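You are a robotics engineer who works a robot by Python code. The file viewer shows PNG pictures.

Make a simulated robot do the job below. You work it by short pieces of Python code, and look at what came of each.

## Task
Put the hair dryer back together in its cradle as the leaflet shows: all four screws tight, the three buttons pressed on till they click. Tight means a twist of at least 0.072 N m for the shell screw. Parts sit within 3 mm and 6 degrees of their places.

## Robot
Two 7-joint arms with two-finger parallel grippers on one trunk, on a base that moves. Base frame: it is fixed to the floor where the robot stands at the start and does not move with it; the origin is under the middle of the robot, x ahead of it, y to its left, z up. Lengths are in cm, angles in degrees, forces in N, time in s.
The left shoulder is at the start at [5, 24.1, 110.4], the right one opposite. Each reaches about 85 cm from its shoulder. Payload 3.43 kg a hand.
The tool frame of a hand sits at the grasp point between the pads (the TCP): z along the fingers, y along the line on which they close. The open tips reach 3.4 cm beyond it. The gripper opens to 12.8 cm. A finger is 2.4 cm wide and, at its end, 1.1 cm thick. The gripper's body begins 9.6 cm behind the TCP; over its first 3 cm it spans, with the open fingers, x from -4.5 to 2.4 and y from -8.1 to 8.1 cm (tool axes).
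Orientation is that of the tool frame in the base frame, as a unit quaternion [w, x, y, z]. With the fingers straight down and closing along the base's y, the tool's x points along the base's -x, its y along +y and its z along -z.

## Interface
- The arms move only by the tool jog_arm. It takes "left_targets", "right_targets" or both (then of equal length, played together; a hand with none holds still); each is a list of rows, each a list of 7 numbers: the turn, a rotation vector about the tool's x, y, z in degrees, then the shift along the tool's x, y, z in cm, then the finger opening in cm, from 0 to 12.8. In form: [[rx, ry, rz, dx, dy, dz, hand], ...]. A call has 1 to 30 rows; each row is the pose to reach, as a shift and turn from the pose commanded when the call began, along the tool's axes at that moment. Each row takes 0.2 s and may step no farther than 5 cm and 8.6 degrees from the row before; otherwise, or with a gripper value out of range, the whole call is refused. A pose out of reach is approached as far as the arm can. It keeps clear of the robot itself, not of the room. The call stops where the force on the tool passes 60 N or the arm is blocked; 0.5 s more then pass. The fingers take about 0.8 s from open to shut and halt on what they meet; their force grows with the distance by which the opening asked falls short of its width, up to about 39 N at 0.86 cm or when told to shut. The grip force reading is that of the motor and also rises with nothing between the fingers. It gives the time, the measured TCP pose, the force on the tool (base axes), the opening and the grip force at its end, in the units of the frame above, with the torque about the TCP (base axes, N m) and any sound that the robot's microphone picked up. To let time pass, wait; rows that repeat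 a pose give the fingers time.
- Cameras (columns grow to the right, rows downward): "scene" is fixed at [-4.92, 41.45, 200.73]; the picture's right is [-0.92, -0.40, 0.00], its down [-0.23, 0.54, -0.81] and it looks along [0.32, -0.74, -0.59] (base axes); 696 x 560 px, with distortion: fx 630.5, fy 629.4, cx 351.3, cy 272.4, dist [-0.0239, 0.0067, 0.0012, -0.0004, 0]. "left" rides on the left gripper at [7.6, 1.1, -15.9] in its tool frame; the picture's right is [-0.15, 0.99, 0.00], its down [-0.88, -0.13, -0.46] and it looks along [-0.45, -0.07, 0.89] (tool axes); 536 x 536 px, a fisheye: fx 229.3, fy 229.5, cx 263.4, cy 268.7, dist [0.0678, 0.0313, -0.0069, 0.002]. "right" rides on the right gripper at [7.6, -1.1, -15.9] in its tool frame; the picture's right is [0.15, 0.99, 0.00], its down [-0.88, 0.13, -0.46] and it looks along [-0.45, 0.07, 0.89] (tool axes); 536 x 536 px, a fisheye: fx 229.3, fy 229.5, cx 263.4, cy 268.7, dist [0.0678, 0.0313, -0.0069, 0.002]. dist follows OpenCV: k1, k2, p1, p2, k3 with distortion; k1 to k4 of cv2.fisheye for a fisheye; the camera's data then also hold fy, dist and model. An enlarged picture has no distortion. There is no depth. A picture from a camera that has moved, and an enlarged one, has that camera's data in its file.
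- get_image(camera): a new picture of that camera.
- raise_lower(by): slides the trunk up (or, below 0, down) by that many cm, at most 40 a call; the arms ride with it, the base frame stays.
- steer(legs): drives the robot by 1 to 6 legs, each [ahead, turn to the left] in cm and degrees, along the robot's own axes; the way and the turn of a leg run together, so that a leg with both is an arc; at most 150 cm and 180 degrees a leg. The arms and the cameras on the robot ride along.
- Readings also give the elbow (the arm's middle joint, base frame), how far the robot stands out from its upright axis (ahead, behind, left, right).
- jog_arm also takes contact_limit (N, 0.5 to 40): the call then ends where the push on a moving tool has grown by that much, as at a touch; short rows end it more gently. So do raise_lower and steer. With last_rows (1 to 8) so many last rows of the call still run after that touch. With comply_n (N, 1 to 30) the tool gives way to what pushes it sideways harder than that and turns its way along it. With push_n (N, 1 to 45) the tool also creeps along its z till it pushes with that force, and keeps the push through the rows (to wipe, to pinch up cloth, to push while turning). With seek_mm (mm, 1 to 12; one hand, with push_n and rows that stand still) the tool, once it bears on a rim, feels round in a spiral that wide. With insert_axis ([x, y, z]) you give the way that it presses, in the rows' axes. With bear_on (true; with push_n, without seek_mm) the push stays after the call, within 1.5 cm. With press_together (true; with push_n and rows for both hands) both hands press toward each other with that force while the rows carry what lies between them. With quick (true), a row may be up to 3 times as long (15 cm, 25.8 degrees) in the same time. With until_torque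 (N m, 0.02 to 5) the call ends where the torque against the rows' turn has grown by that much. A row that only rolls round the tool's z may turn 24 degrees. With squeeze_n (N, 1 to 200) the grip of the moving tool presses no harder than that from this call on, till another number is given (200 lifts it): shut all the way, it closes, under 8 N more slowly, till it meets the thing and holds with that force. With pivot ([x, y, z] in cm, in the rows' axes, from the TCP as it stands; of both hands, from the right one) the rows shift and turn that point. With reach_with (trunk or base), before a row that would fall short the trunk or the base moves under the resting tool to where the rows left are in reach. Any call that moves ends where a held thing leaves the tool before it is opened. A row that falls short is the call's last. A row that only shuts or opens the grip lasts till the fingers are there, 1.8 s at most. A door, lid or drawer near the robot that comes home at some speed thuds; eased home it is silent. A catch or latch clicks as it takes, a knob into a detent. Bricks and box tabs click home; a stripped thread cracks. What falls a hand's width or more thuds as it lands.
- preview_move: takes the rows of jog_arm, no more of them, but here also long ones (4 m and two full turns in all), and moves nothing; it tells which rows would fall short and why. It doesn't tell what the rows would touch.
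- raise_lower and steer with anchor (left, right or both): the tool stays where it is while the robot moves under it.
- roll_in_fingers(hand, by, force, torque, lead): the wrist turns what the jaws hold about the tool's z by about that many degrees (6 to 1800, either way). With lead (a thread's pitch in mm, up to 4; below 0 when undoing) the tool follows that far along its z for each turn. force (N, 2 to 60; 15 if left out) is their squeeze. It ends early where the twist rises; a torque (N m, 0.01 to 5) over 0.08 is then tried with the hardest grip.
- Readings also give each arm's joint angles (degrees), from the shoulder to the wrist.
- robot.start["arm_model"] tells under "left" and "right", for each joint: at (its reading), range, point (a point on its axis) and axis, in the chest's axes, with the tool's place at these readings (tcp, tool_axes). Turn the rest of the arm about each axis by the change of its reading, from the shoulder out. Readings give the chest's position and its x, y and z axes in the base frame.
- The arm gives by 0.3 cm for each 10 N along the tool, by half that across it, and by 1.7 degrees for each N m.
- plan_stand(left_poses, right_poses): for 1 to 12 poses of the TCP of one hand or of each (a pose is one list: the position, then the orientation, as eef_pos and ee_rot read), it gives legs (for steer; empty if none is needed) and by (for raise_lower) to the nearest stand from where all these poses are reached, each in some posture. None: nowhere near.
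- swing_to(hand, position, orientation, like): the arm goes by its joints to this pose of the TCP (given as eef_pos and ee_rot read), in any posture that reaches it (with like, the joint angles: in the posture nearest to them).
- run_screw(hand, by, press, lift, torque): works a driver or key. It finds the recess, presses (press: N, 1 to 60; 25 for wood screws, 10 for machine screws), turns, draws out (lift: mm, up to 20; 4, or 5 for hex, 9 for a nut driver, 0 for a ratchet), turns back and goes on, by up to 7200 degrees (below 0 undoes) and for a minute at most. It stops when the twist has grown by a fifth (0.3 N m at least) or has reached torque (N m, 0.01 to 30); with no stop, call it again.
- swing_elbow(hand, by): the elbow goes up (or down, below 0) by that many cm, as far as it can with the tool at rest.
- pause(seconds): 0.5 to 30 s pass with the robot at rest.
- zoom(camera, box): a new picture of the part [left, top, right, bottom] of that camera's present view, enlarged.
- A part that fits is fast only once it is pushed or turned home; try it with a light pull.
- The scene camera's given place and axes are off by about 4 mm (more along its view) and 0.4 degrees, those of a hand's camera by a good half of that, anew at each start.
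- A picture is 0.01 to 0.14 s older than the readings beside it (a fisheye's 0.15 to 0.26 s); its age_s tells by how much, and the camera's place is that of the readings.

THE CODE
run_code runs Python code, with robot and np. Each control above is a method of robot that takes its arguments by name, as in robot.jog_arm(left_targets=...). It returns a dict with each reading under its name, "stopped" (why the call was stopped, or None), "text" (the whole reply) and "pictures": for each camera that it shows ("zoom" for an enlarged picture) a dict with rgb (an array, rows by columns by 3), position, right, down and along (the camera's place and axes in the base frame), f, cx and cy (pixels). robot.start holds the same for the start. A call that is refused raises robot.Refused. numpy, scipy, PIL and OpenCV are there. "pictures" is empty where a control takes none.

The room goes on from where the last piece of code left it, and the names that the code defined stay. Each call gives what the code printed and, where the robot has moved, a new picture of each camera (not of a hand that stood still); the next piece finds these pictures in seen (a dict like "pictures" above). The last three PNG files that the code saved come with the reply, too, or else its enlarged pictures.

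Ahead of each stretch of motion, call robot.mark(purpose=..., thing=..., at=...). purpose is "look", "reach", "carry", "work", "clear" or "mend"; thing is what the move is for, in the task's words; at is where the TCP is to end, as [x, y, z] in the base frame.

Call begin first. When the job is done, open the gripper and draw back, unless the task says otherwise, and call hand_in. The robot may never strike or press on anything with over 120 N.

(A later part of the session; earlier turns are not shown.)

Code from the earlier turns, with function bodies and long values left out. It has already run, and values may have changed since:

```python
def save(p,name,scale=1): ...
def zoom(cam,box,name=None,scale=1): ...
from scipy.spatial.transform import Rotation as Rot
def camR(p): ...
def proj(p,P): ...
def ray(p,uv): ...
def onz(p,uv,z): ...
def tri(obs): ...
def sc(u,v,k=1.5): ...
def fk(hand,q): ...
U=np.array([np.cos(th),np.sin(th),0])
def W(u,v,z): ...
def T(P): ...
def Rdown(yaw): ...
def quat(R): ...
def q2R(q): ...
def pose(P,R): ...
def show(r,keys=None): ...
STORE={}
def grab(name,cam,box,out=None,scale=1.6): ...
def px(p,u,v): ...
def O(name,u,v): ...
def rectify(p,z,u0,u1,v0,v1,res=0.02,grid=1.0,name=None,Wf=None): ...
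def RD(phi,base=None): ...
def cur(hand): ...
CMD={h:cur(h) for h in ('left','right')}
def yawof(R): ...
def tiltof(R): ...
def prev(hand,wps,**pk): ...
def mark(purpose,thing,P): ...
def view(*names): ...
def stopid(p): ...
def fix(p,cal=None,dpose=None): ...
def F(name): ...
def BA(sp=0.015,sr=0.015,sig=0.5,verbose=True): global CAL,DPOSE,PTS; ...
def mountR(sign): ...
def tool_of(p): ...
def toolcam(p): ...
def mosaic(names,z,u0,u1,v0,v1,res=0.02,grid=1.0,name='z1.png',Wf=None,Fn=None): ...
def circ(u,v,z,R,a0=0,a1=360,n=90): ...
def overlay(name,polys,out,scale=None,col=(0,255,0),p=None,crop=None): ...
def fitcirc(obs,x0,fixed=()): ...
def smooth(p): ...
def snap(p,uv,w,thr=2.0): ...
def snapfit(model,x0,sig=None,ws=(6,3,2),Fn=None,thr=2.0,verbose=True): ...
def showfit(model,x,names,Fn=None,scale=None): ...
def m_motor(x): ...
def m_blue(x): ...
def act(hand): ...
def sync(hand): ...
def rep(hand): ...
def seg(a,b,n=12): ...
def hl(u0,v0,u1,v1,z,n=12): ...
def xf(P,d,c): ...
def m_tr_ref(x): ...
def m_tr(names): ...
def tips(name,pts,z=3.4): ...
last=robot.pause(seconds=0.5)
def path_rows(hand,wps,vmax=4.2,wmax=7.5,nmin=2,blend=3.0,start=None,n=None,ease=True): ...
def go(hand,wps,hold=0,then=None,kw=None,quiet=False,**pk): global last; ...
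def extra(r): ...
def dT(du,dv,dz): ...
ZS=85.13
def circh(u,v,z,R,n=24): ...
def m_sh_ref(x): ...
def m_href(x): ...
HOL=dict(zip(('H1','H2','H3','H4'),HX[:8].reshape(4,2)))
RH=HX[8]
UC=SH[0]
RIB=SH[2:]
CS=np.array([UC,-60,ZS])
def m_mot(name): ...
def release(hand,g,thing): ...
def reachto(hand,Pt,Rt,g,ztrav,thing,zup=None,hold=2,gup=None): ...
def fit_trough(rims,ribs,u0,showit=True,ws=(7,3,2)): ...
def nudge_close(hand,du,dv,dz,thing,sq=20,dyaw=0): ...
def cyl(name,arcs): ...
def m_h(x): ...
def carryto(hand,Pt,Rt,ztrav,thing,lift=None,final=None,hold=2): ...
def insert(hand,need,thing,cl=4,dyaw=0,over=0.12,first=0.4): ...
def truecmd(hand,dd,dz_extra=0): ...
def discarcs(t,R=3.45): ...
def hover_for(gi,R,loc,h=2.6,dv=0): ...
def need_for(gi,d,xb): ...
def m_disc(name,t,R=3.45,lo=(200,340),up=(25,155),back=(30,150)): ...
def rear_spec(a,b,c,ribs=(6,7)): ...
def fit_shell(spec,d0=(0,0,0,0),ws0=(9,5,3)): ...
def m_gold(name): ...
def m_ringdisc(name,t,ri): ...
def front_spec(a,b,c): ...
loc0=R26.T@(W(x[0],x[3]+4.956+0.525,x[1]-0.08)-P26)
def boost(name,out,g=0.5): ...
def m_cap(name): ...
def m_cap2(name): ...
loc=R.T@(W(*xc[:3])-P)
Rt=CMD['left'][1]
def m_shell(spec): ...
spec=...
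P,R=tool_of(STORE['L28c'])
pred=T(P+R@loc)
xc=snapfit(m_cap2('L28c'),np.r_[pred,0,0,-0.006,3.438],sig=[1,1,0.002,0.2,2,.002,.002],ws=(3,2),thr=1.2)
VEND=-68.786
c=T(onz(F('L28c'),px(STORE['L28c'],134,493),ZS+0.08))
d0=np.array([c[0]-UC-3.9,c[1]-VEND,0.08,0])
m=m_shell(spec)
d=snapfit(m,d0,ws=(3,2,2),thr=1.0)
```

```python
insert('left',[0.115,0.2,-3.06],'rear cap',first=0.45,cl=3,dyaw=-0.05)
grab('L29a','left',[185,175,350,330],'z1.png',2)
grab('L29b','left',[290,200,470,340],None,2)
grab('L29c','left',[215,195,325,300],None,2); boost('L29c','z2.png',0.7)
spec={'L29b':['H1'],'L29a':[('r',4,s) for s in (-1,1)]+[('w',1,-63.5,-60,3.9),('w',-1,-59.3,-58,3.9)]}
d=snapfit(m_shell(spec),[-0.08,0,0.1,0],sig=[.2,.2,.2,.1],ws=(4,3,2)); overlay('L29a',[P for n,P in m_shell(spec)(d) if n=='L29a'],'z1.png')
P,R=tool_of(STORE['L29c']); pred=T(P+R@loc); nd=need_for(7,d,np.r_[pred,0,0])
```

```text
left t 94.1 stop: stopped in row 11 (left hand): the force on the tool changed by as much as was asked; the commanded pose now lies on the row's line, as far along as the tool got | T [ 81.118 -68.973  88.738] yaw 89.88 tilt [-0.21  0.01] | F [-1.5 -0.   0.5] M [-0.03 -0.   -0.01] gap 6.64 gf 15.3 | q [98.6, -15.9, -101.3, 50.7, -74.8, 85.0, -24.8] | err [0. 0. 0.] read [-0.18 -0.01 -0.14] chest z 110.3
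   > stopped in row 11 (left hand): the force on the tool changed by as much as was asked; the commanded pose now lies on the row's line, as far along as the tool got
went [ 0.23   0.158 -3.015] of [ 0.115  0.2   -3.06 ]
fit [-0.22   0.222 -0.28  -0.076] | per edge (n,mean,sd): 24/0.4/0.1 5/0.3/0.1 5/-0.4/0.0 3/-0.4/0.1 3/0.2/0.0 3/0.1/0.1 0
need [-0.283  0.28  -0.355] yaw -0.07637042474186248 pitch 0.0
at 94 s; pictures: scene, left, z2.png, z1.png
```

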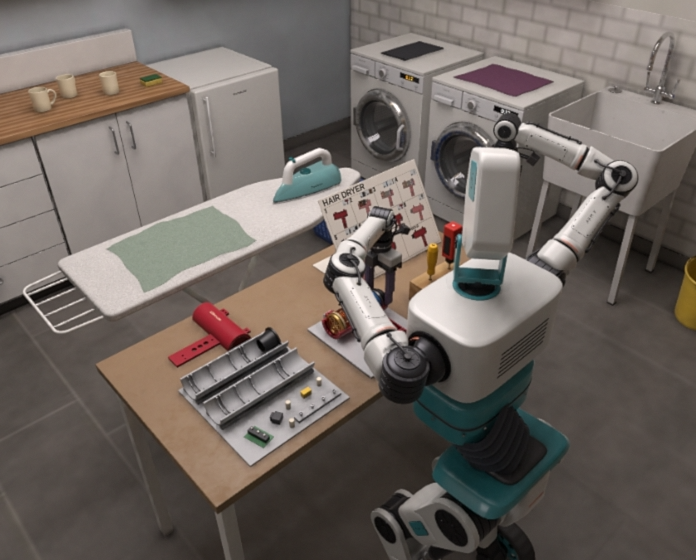

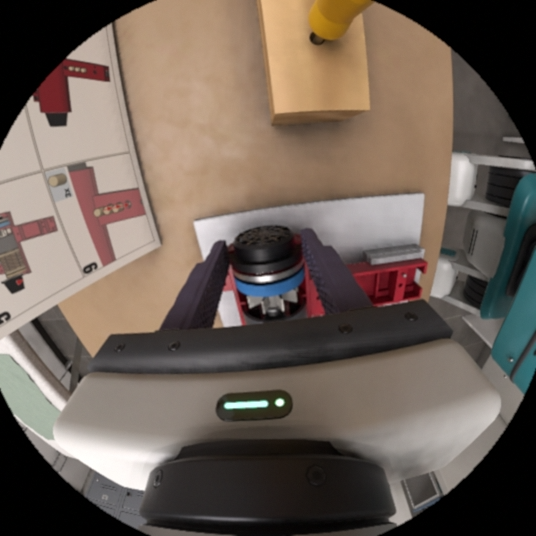

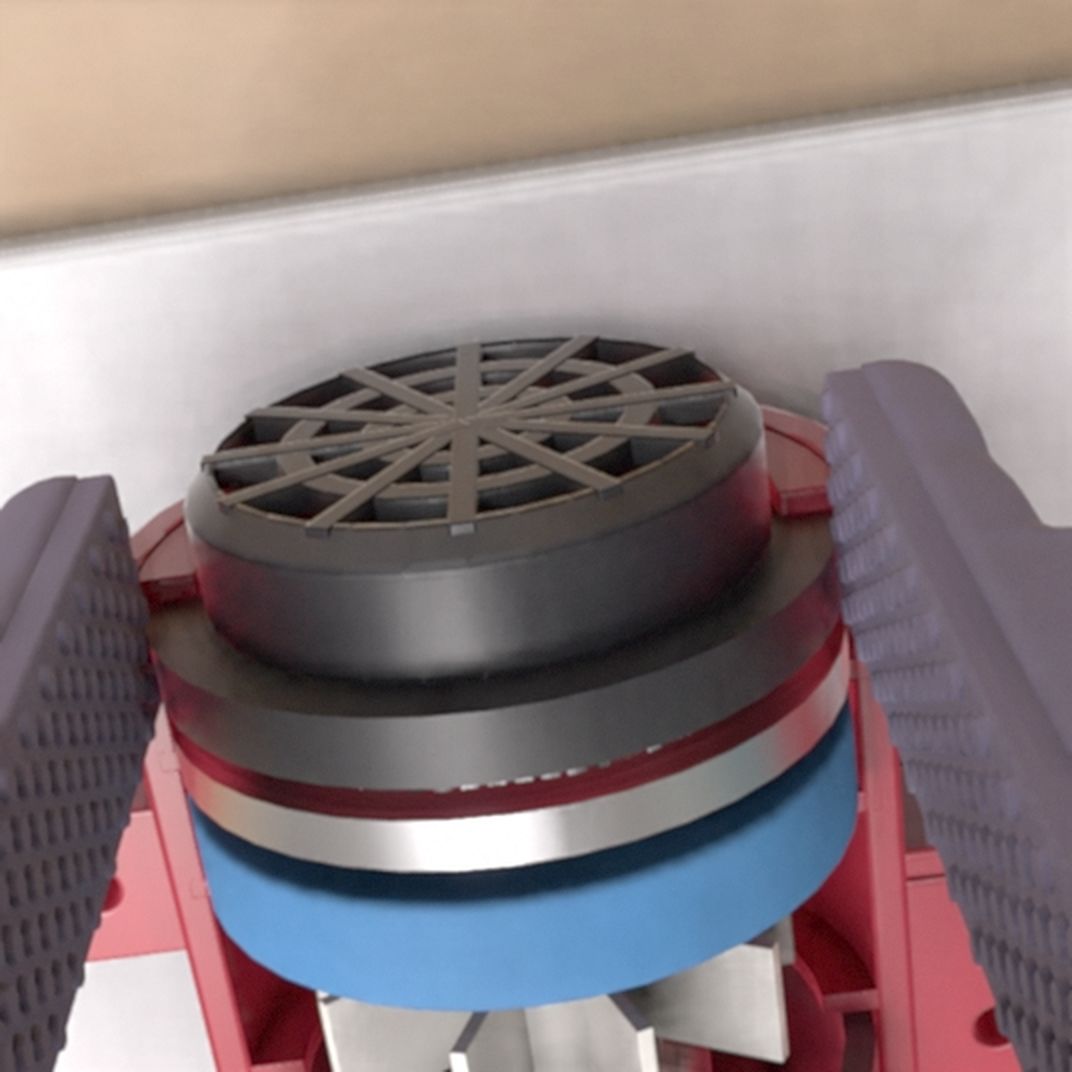

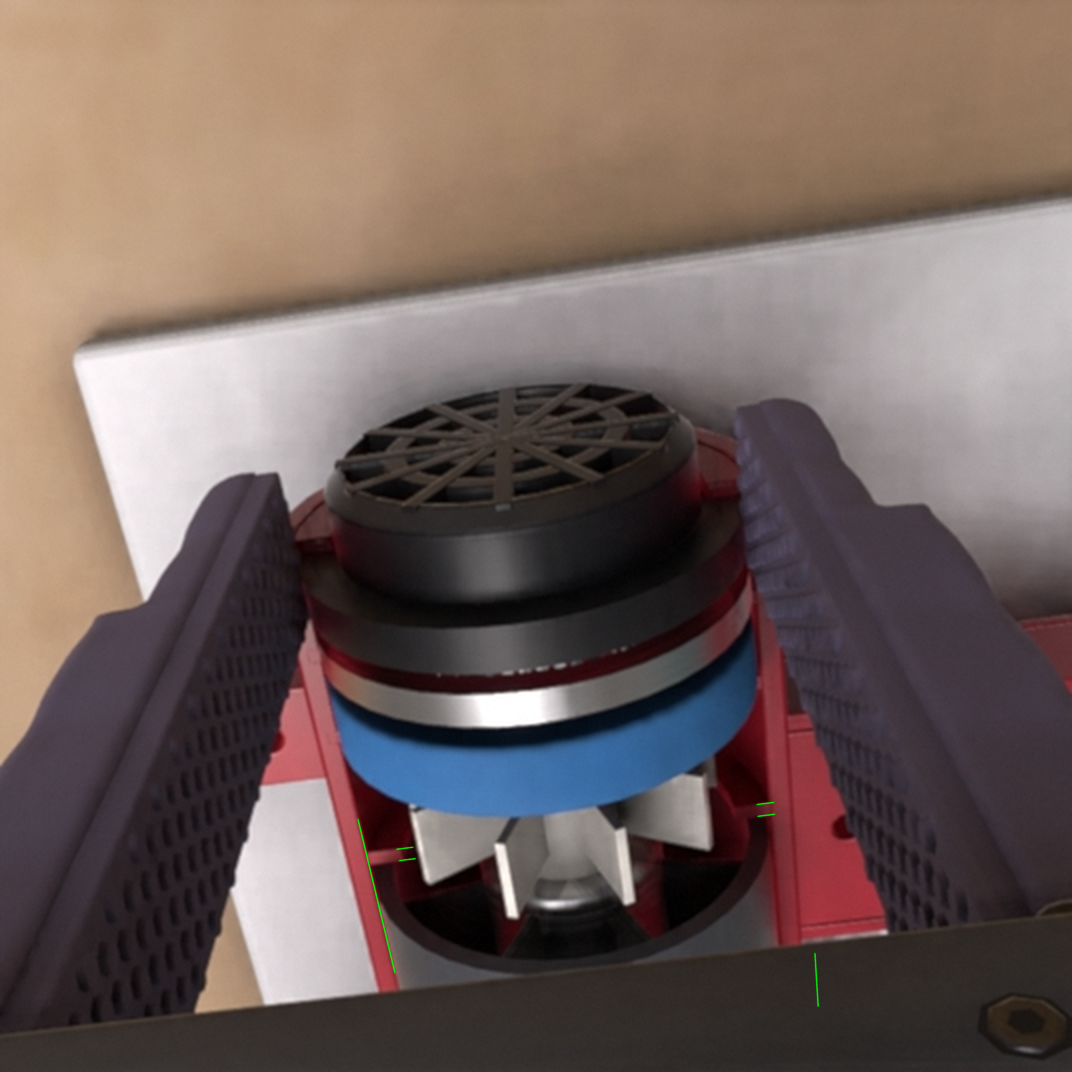

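```python
truecmd('left',[0.1,0,0.05])
release('left',7.8,'rear cap')
reachto('left',W(88.54,-34.97,88.45),RD(90),7.8,94.0,'nozzle')
grab('L30a','left',[185,175,350,330],'z1.png',2)
grab('L30top','left',[30,200,200,345],None,2)
grab('L30cr','left',[160,20,330,150],'z2.png',2)
x=fit_trough([('L30a',-37.5,-36.6,(3.509,3.901)),('L30a',-32,-26,(3.901,))],[('L30a',-35.97,(-1,1)),('L30a',-27.48,(-1,1))],88.42,ws=(4,3,2),showit=True)
```

```text
left t 98.4 stop: None | T [ 88.793 -34.931  88.544] yaw 90.02 tilt [0.24 0.14] | F [-0.2 -0.1 -0.2] M [-0.03  0.01  0.04] gap 7.84 gf 0.1 | q [99.8, 33.0, -103.2, 75.0, -80.3, 84.6, -49.3] | err [0.25 0.04 0.09] read [-0.15  0.01 -0.09] chest z 110.27
   > left_mean force: [0.55, 0.09, -0.04]
   > right_mean force: [-0.29, 0.18, 0.09]
fit [ 88.616  85.363  -0.005 -36.178 -27.909] | per edge (n,mean,sd): 20/0.1/0.2 20/0.0/0.0 0 0 20/-0.1/0.1 0 6/0.3/0.3 6/0.0/0.1 5/0.2/0.0 6/0.3/0.1 6/0.4/0.1 6/-0.1/0.1 5/-0.0/0.0 5/0.4/0.2
at 98 s; pictures: scene, left, z2.png, z1.png
```

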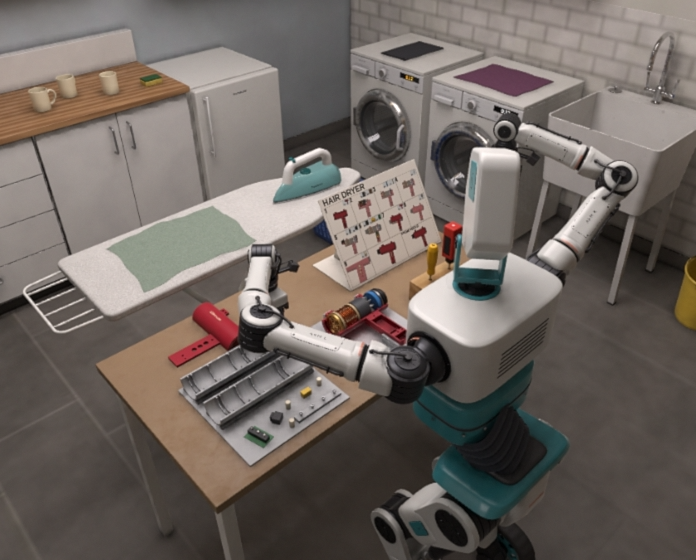

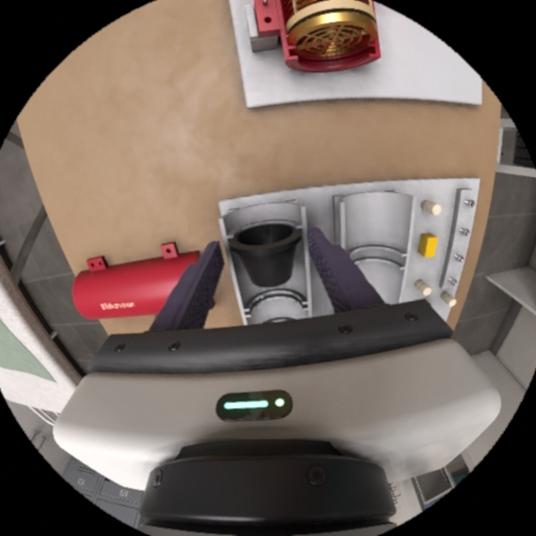

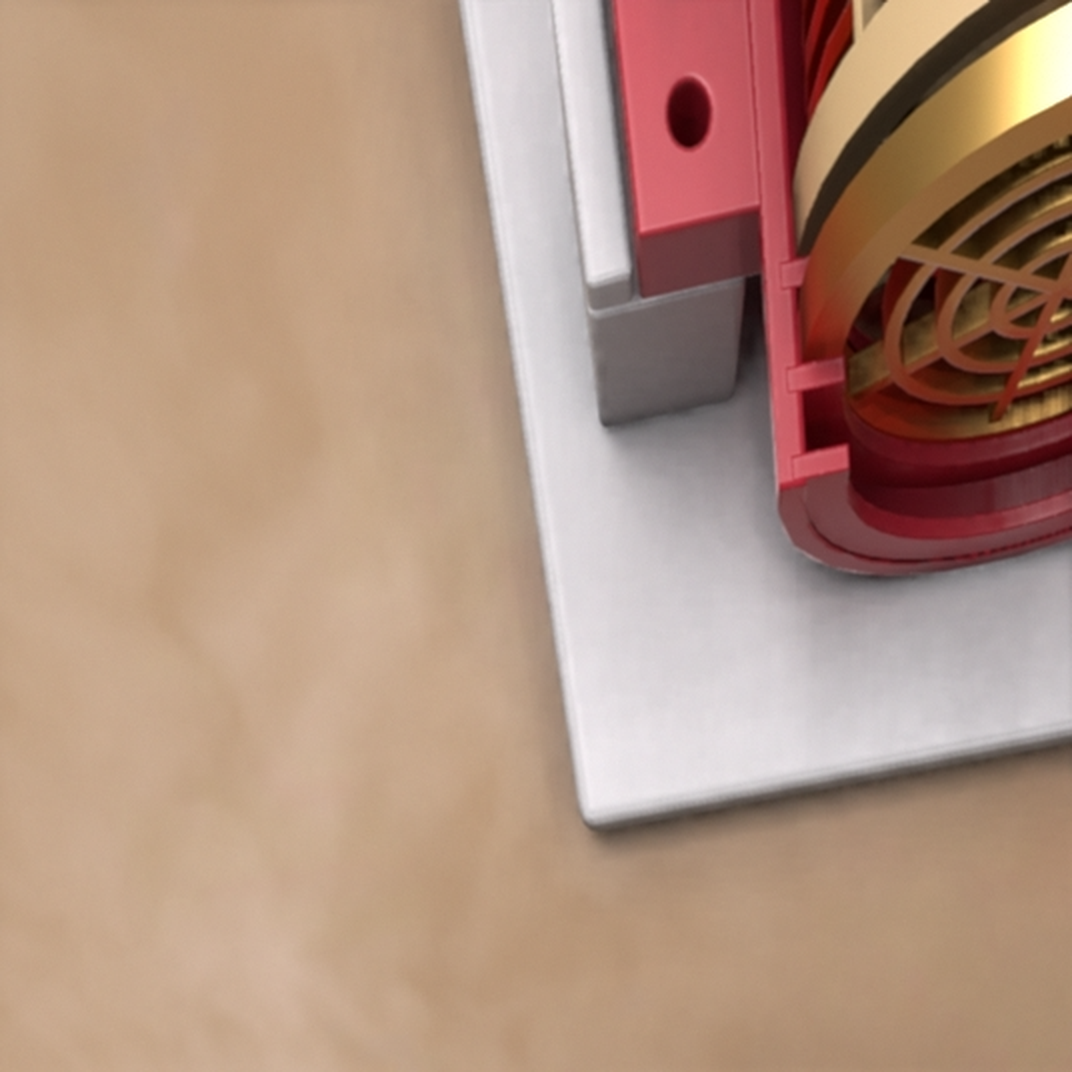

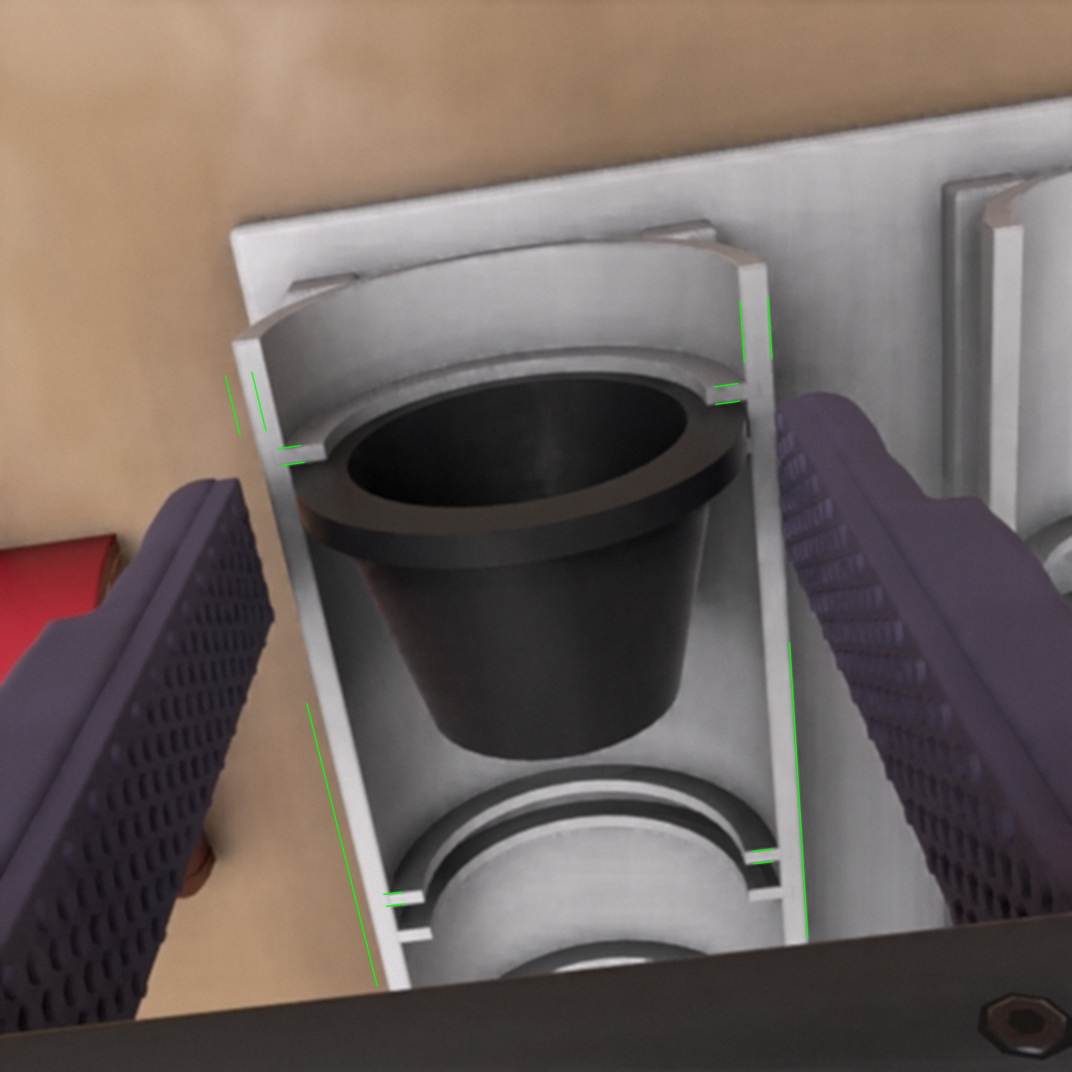

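```python
ZT=84.82
x=fit_trough([('L30a',-37.5,-36.6,(3.509,3.901)),('L30a',-32,-26,(3.901,))],[('L30a',-35.97,(-1,1)),('L30a',-27.48,(-1,1))],88.53,ws=(5,3,2),showit=True)
ZT=84.75
P,R=act('left'); print(T(P)-np.array([x[0],x[3]+0.425,x[1]]))
```

```text
fit [ 88.538  84.81   -0.015 -35.996 -27.492] | per edge (n,mean,sd): 20/-0.2/0.1 20/0.1/0.0 20/0.4/0.0 20/-0.2/0.1 20/0.0/0.0 20/-0.2/0.0 6/0.5/0.3 6/-0.0/0.1 6/0.0/0.0 6/0.4/0.1 6/0.5/0.1 6/-0.1/0.1 6/-0.1/0.0 6/0.6/0.1
[0.255 0.64  3.734]
at 98 s; pictures: z1.png
```

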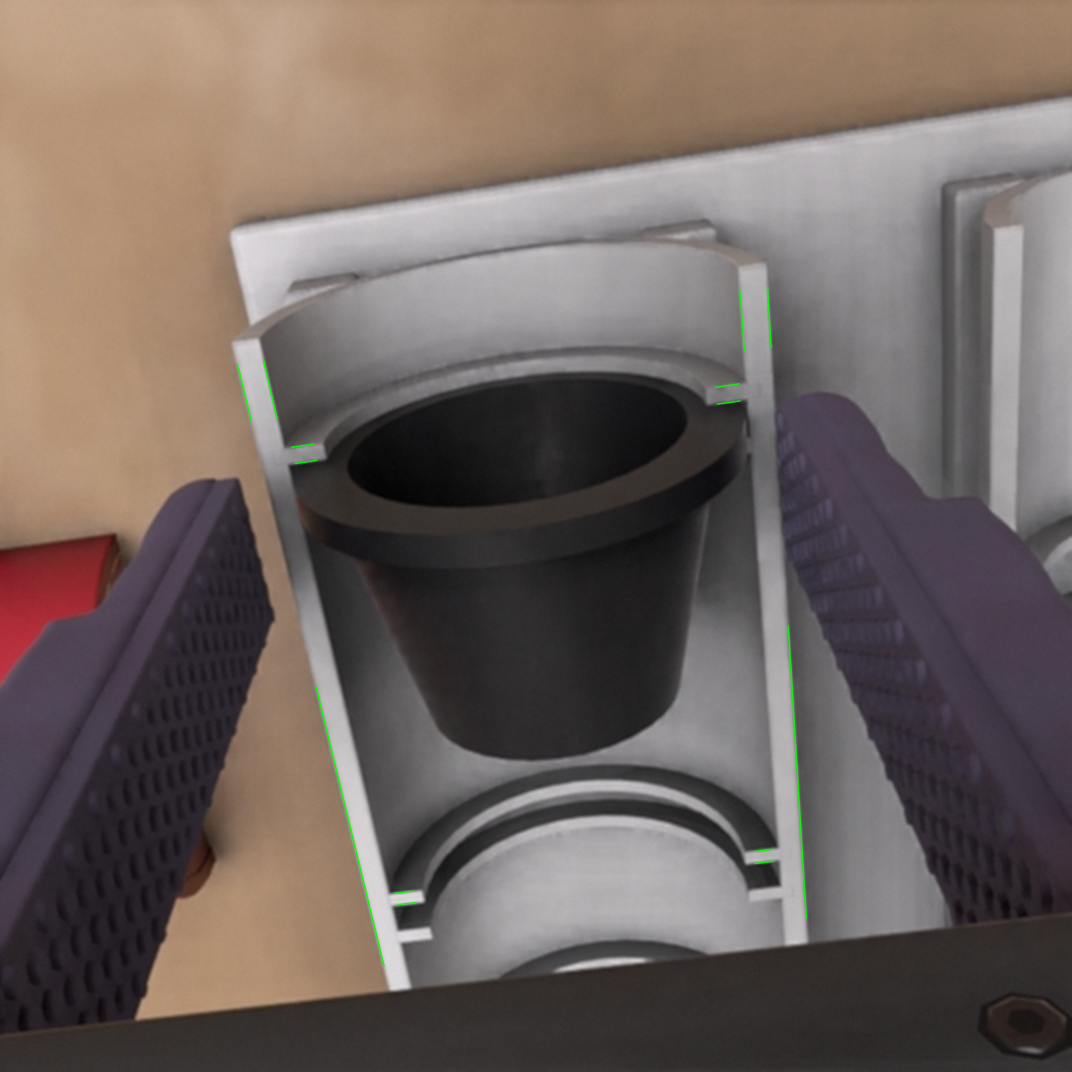

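```python
nudge_close('left',-0.12,-0.04,-0.22,'nozzle',sq=20)
grab('L31a','left',[185,175,350,330],None,2)
grab('L31c','left',[210,195,325,305],None,2); boost('L31c','z1.png',0.6)
ZT=84.8
x=fit_trough([('L31a',-37.5,-36.7,(3.509,3.901)),('L31a',-32,-26,(3.901,))],[('L31a',-35.98,(-1,1)),('L31a',-27.48,(-1,1))],T(act('left')[0])[0]-0.12,ws=(5,3,2),showit=False)
ZT=84.75
P31,R31=tool_of(STORE['L31c']); loc0=R31.T@(W(x[0],x[4]-8.504+0.425,x[1]-0.08)-P31); print(loc0)
assert 6.3<last['left_finger_gap']<6.9
truecmd('left',[x[0]-88.42,x[4]+27.48,x[1]-84.75])
P0,R0=CMD['left']; mark('carry','nozzle',W(80.95,-49.8,88.7))
go('left',[(P0+dT(0,0,3.2),R0,0,1.6)],hold=1)
grab('L32c','left',[210,195,325,305],None,2); boost('L32c','z2.png',0.6)
```

```text
left t 100.1 stop: None | T [ 88.462 -34.851  88.189] yaw 89.86 tilt [0.26 0.18] | F [ 0.3 -0.2 -0.2] M [-0.   -0.02  0.01] gap 6.6 gf 19.0 | q [99.6, 33.2, -103.3, 75.6, -80.5, 84.4, -48.9] | err [-0.21  0.12 -0.13] read [-0.05 -0.12 -0.05] chest z 110.27
fit [ 88.369  84.737  -0.188 -35.875 -27.369] | per edge (n,mean,sd): 20/-0.2/0.1 20/0.2/0.1 20/0.4/0.0 20/-0.2/0.1 20/0.0/0.1 20/-0.2/0.0 6/0.5/0.3 6/-0.1/0.1 6/-0.0/0.0 6/0.4/0.1 6/0.5/0.0 6/-0.2/0.1 6/-0.1/0.0 6/0.6/0.0
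[0.608 0.107 3.53 ]
left t 101.4 stop: None | T [ 88.41  -34.993  91.597] yaw 89.84 tilt [0.21 0.24] | F [-0.7 -0.2 -0.4] M [ 0.01  0.   -0.01] gap 6.6 gf 18.9 | q [102.5, 33.1, -101.8, 74.9, -79.0, 88.0, -49.3] | err [-0.1  -0.03  0.19] read [-0.09  0.08 -0.16] chest z 110.27
at 101 s; pictures: scene, left, z1.png, z2.png
```

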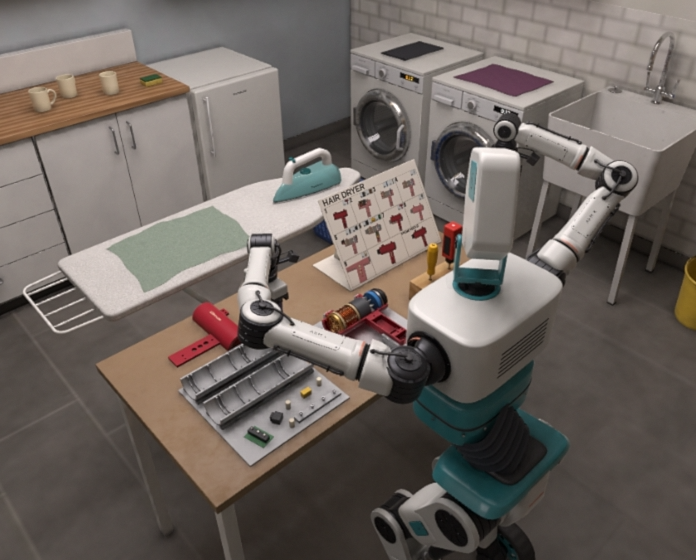

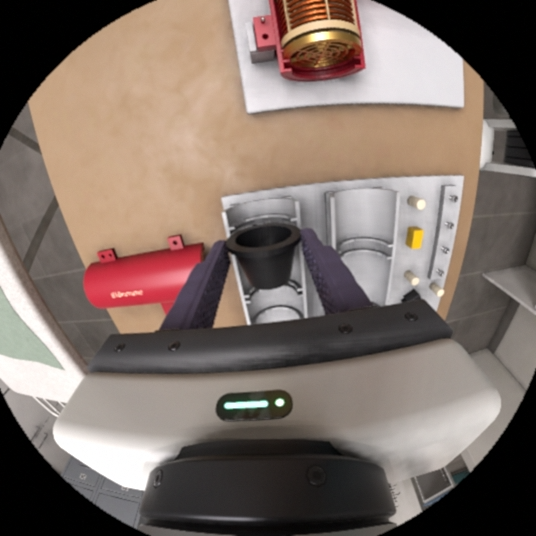

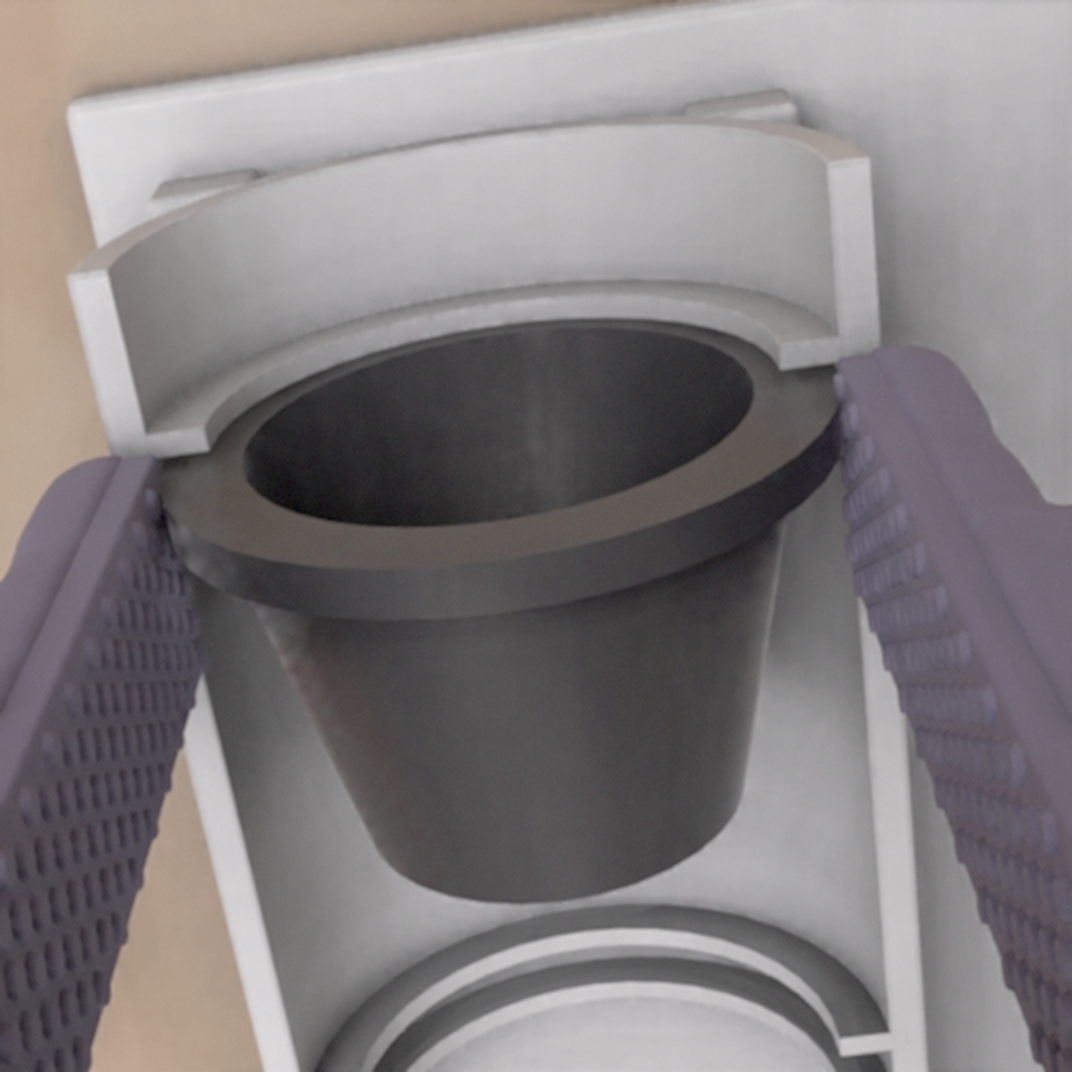

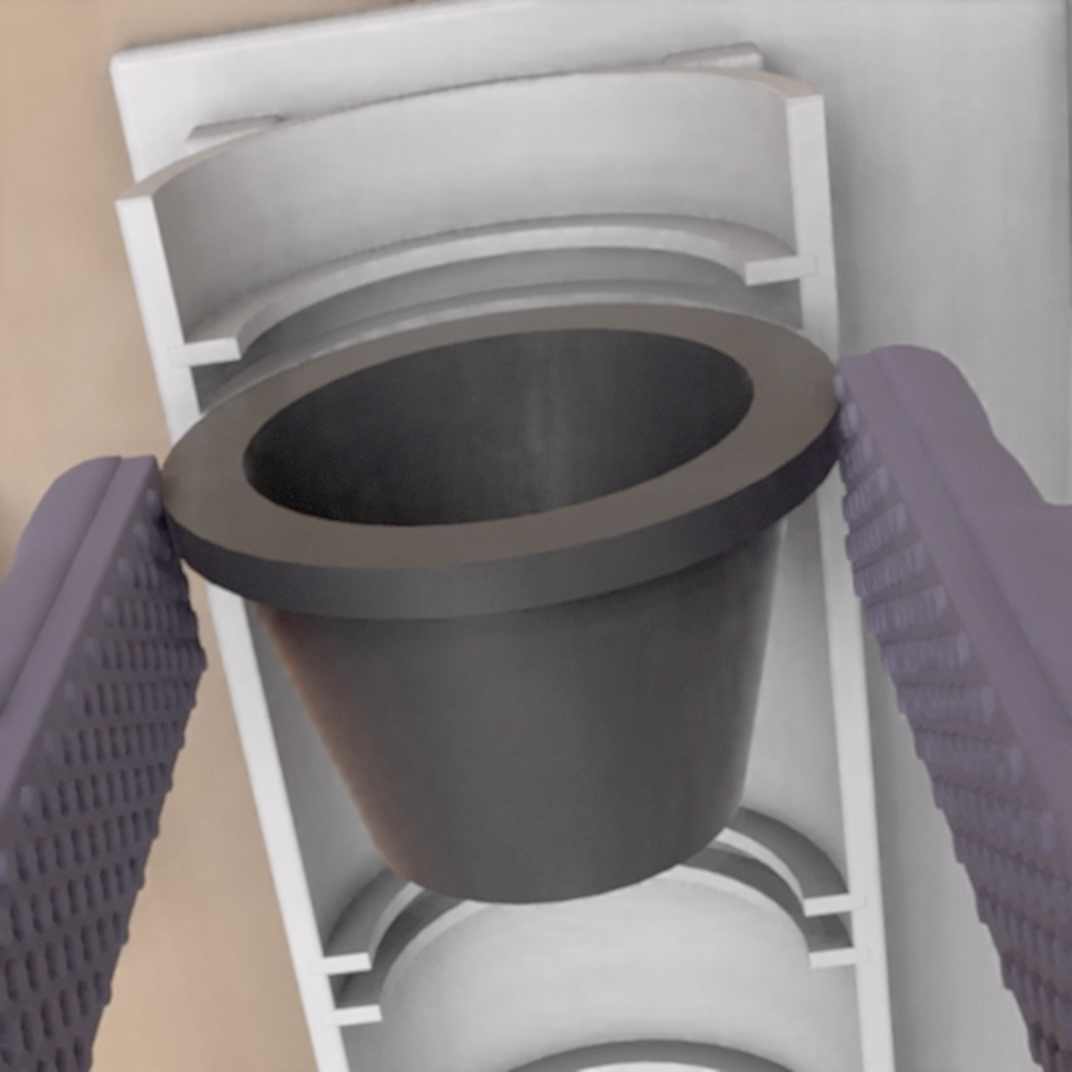

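```python
P,R=tool_of(STORE['L32c']); pred=T(P+R@loc0); print(pred)
mg=m_ringdisc('L32c',0.5,2.6)
xg=snapfit(mg,np.r_[pred,-1.2,0,3.45,0,2.6],sig=[1,1,0.003,2,2,.03,.03,.1],ws=(8,4,2),thr=1.2); showfit(mg,xg,['L32c'])
loc=R.T@(W(*xg[:3])-P); print(loc,loc0)
```

```text
[ 88.313 -35.586  88.064]
fit [ 88.288 -35.52   88.064  -1.336  -0.183   3.442  -0.002   2.587] | per edge (n,mean,sd): 40/-0.1/0.2 38/-0.0/0.2 40/0.1/0.1 39/0.1/0.2 40/-0.1/0.1
[0.542 0.133 3.53 ] [0.608 0.107 3.53 ]
at 101 s; pictures: z1.png
```

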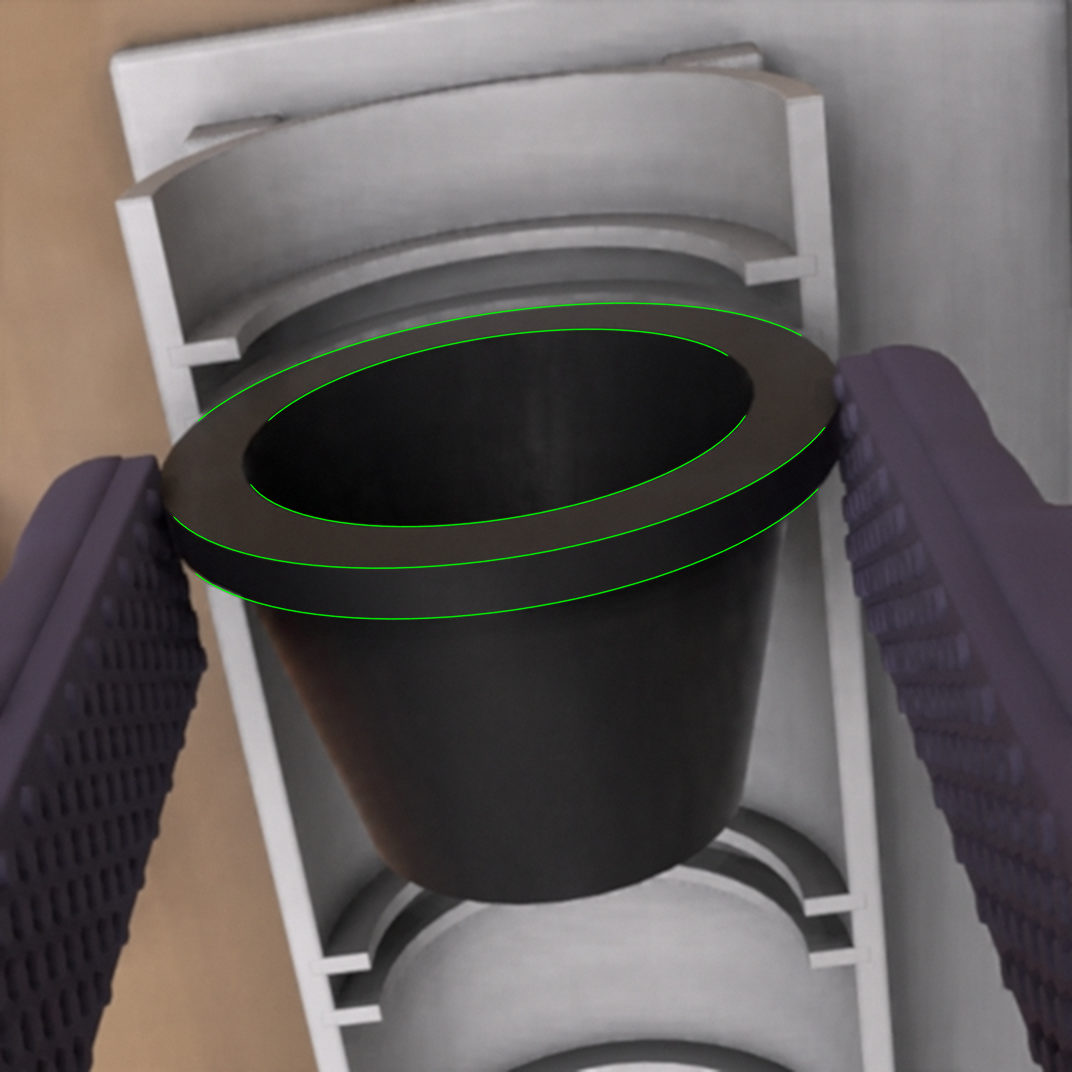

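```python
Rt=Rot.from_euler('z',0.1,degrees=True).as_matrix()@Rot.from_rotvec(U*np.radians(1.2)).as_matrix()@CMD['left'][1]
carryto('left',hover_for(0,Rt,loc,h=2.7,dv=0.15),Rt,95.0,'nozzle')
grab('L33a','left',[185,150,350,300],'z1.png',2)
grab('L33b','left',[275,60,440,200],None,2)
grab('L33c','left',[165,45,320,190],None,2)
grab('L33d','left',[210,195,325,305],None,2)
spec=front_spec('L33a','L33b','L33c'); spec['L33a']=spec['L33a'][:3]
d,m=fit_shell(spec,d0=(-0.1,0,0.03,0)); showfit(m,d,['L33a','L33b'])
P,R=tool_of(STORE['L33d']); pred=T(P+R@loc); print(pred)
mg=lambda x: cyl('L33d',[(-0.25,3.442,25,155),(0.248,3.442,30,150),(-0.25,2.587,20,160)])(x)
xg=snapfit(mg,np.r_[pred,-0.1,0],sig=[1,1,0.003,0.1,2],ws=(3,2),thr=1.2); overlay('L33d',[P for n,P in mg(xg)],'z3.png')
nd=need_for(0,d,xg)
```

```text
left t 104.0 stop: None | T [ 80.886 -50.     91.554] yaw 90.09 tilt [-0.08  1.15] | F [ 0.2 -0.4 -0.7] M [-0.01 -0.01  0.02] gap 6.6 gf 18.8 | q [104.3, 19.2, -100.7, 86.8, -76.6, 86.2, -24.1] | err [-0.07 -0.24  0.2 ] read [-0.02  0.02 -0.06] chest z 110.26
   > left_mean force: [0.04, 0.12, -0.13]
   > right_mean force: [0.01, 0.05, 0.02]
fit [-0.095 -0.145  0.008 -0.008] | per edge (n,mean,sd): 24/-0.1/0.2 10/-0.9/0.0 9/-0.2/0.1 24/0.3/0.3 24/-0.1/0.2 24/-0.3/0.2 24/-0.2/0.3 5/0.3/0.1 5/-0.1/0.0 5/0.1/0.2 5/0.2/0.1
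shell offset [-0.095 -0.145  0.008 -0.008]
[ 80.749 -50.472  88.014]
fit [ 80.75  -50.47   88.015  -0.376   0.044] | per edge (n,mean,sd): 40/-0.0/0.2 38/-0.1/0.3 40/0.1/0.1
need [ 0.088 -0.023 -2.937] yaw -0.05256500536922042 pitch -0.37578289987514363
at 104 s; pictures: scene, left, z1.png, z2.png, z3.png
```

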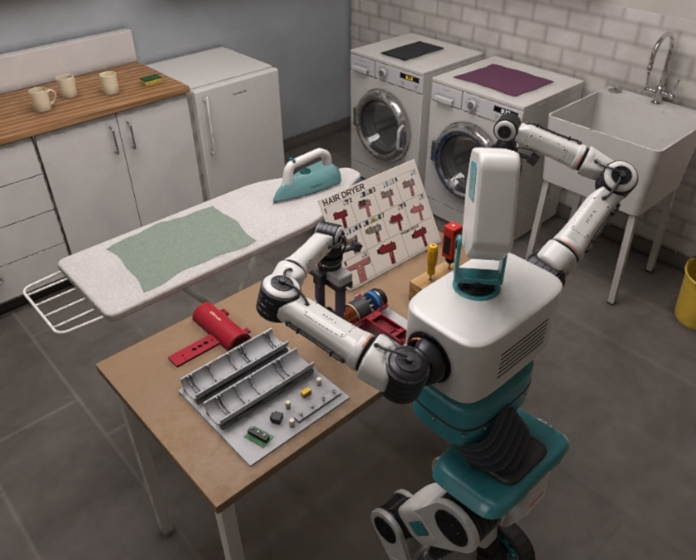

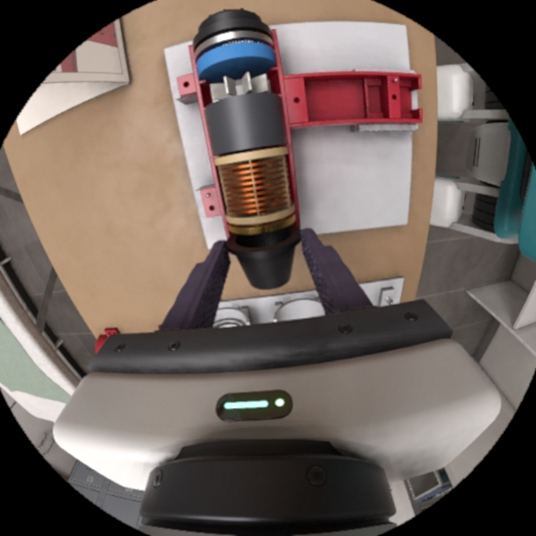

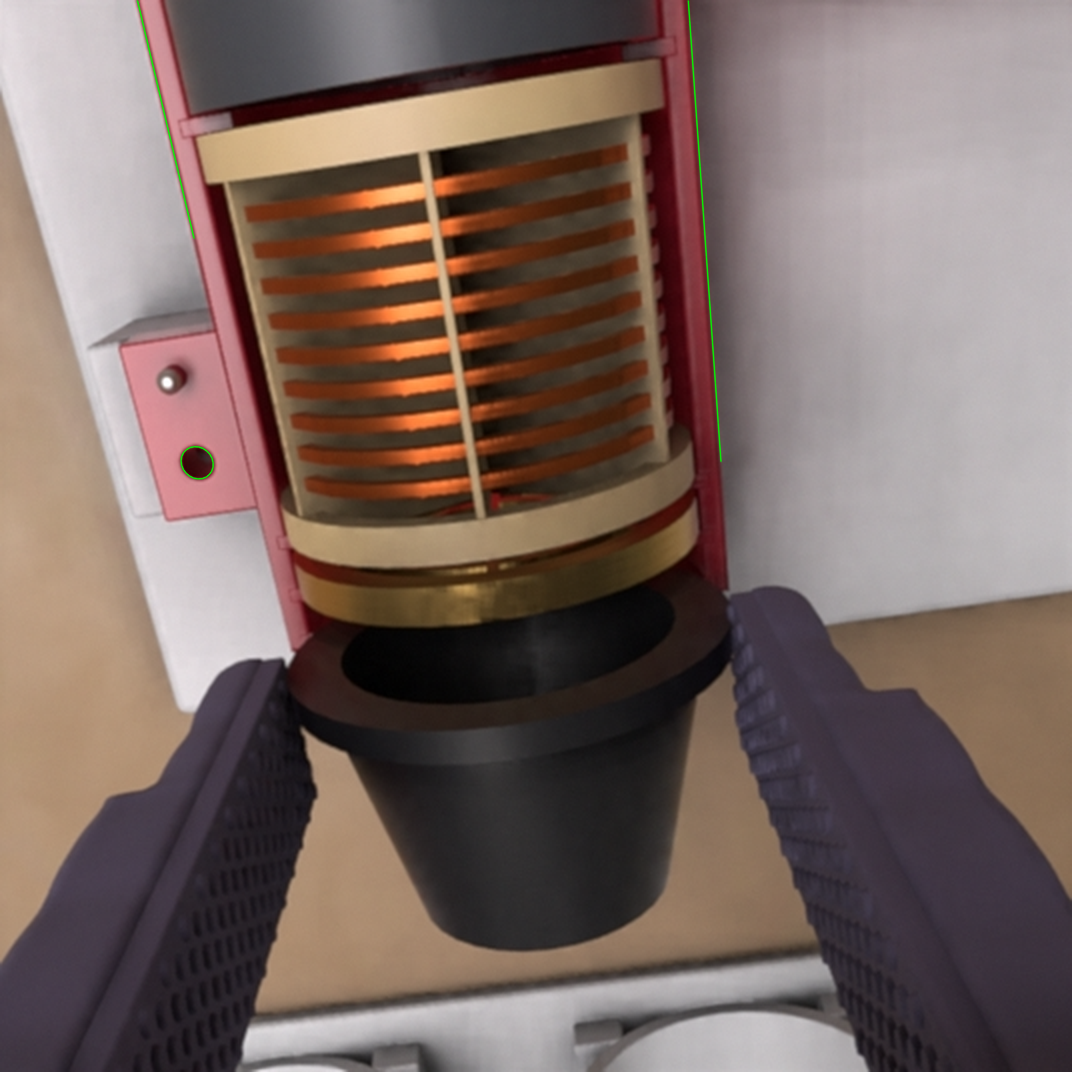

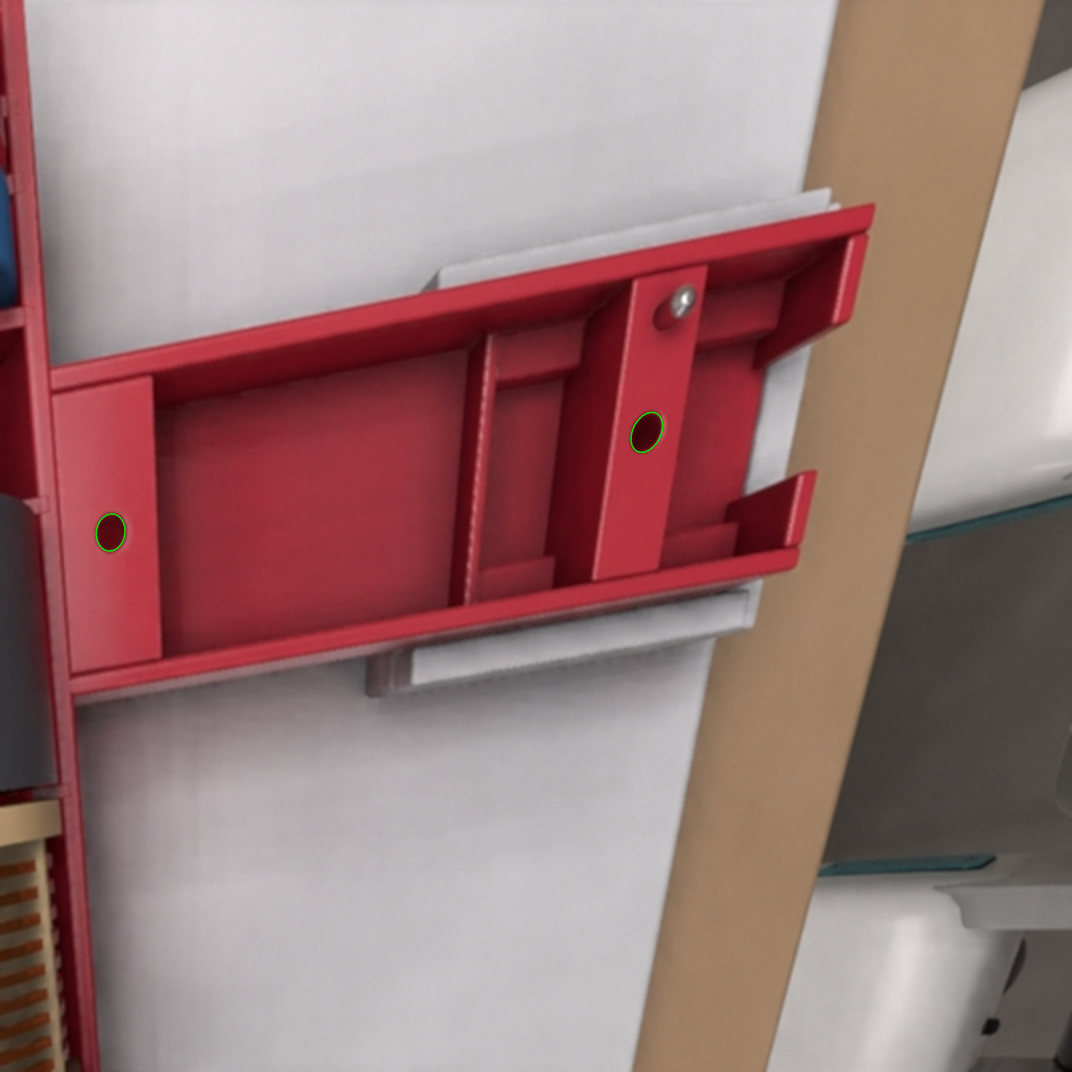

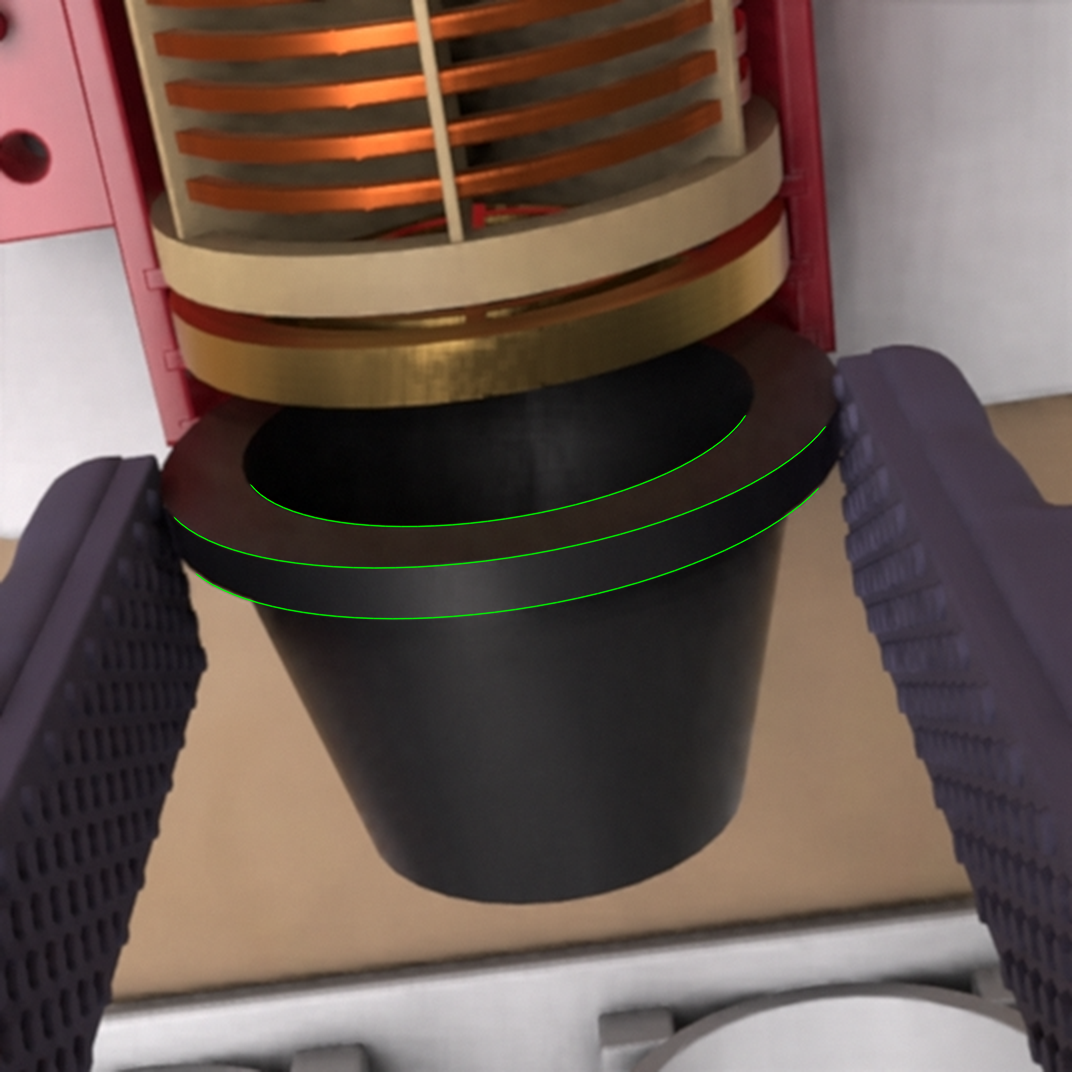

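```python
insert('left',[0.06,-0.005,-2.94],'nozzle',first=0.35,cl=3)
grab('L34a','left',[185,150,350,300],'z1.png',2)
grab('L34b','left',[275,45,450,200],None,2)
grab('L34c','left',[155,30,320,190],'z2.png',2)
spec=front_spec('L34a','L34b','L34c'); spec['L34a']=spec['L34a'][:3]
d,m=fit_shell(spec,d0=(-0.1,0,0.08,0))
P,R=tool_of(STORE['L34a']); pred=T(P+R@loc); nd=need_for(0,d,np.r_[pred,0,0])
```

```text
left t 106.5 stop: stopped in row 10 (left hand): the force on the tool changed by as much as was asked; the commanded pose now lies on the row's line, as far along as the tool got | T [ 81.072 -49.798  88.692] yaw 90.04 tilt [-0.04  1.27] | F [-0.4  0.2  0. ] M [0.   0.04 0.04] gap 6.6 gf 19.4 | q [102.0, 19.1, -103.2, 87.3, -78.5, 82.6, -23.8] | err [0. 0. 0.] read [-0.05  0.03 -0.15] chest z 110.5
   > stopped in row 10 (left hand): the force on the tool changed by as much as was asked; the commanded pose now lies on the row's line, as far along as the tool got
went [ 0.186  0.203 -2.862] of [ 0.06  -0.005 -2.94 ]
fit [-0.022  0.022  0.092  0.016] | per edge (n,mean,sd): 24/-0.2/0.2 10/-0.8/0.0 10/-0.1/0.0 24/0.6/0.8 24/0.3/0.2 24/-0.2/0.2 24/-0.1/0.4 5/0.3/0.1 5/-0.1/0.0 5/-0.1/0.1 5/0.1/0.0
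shell offset [-0.022  0.022  0.092  0.016]
need [-0.029 -0.064  0.011] yaw 0.01637852960966536 pitch 0.0
at 107 s; pictures: scene, left, z1.png, z2.png
```

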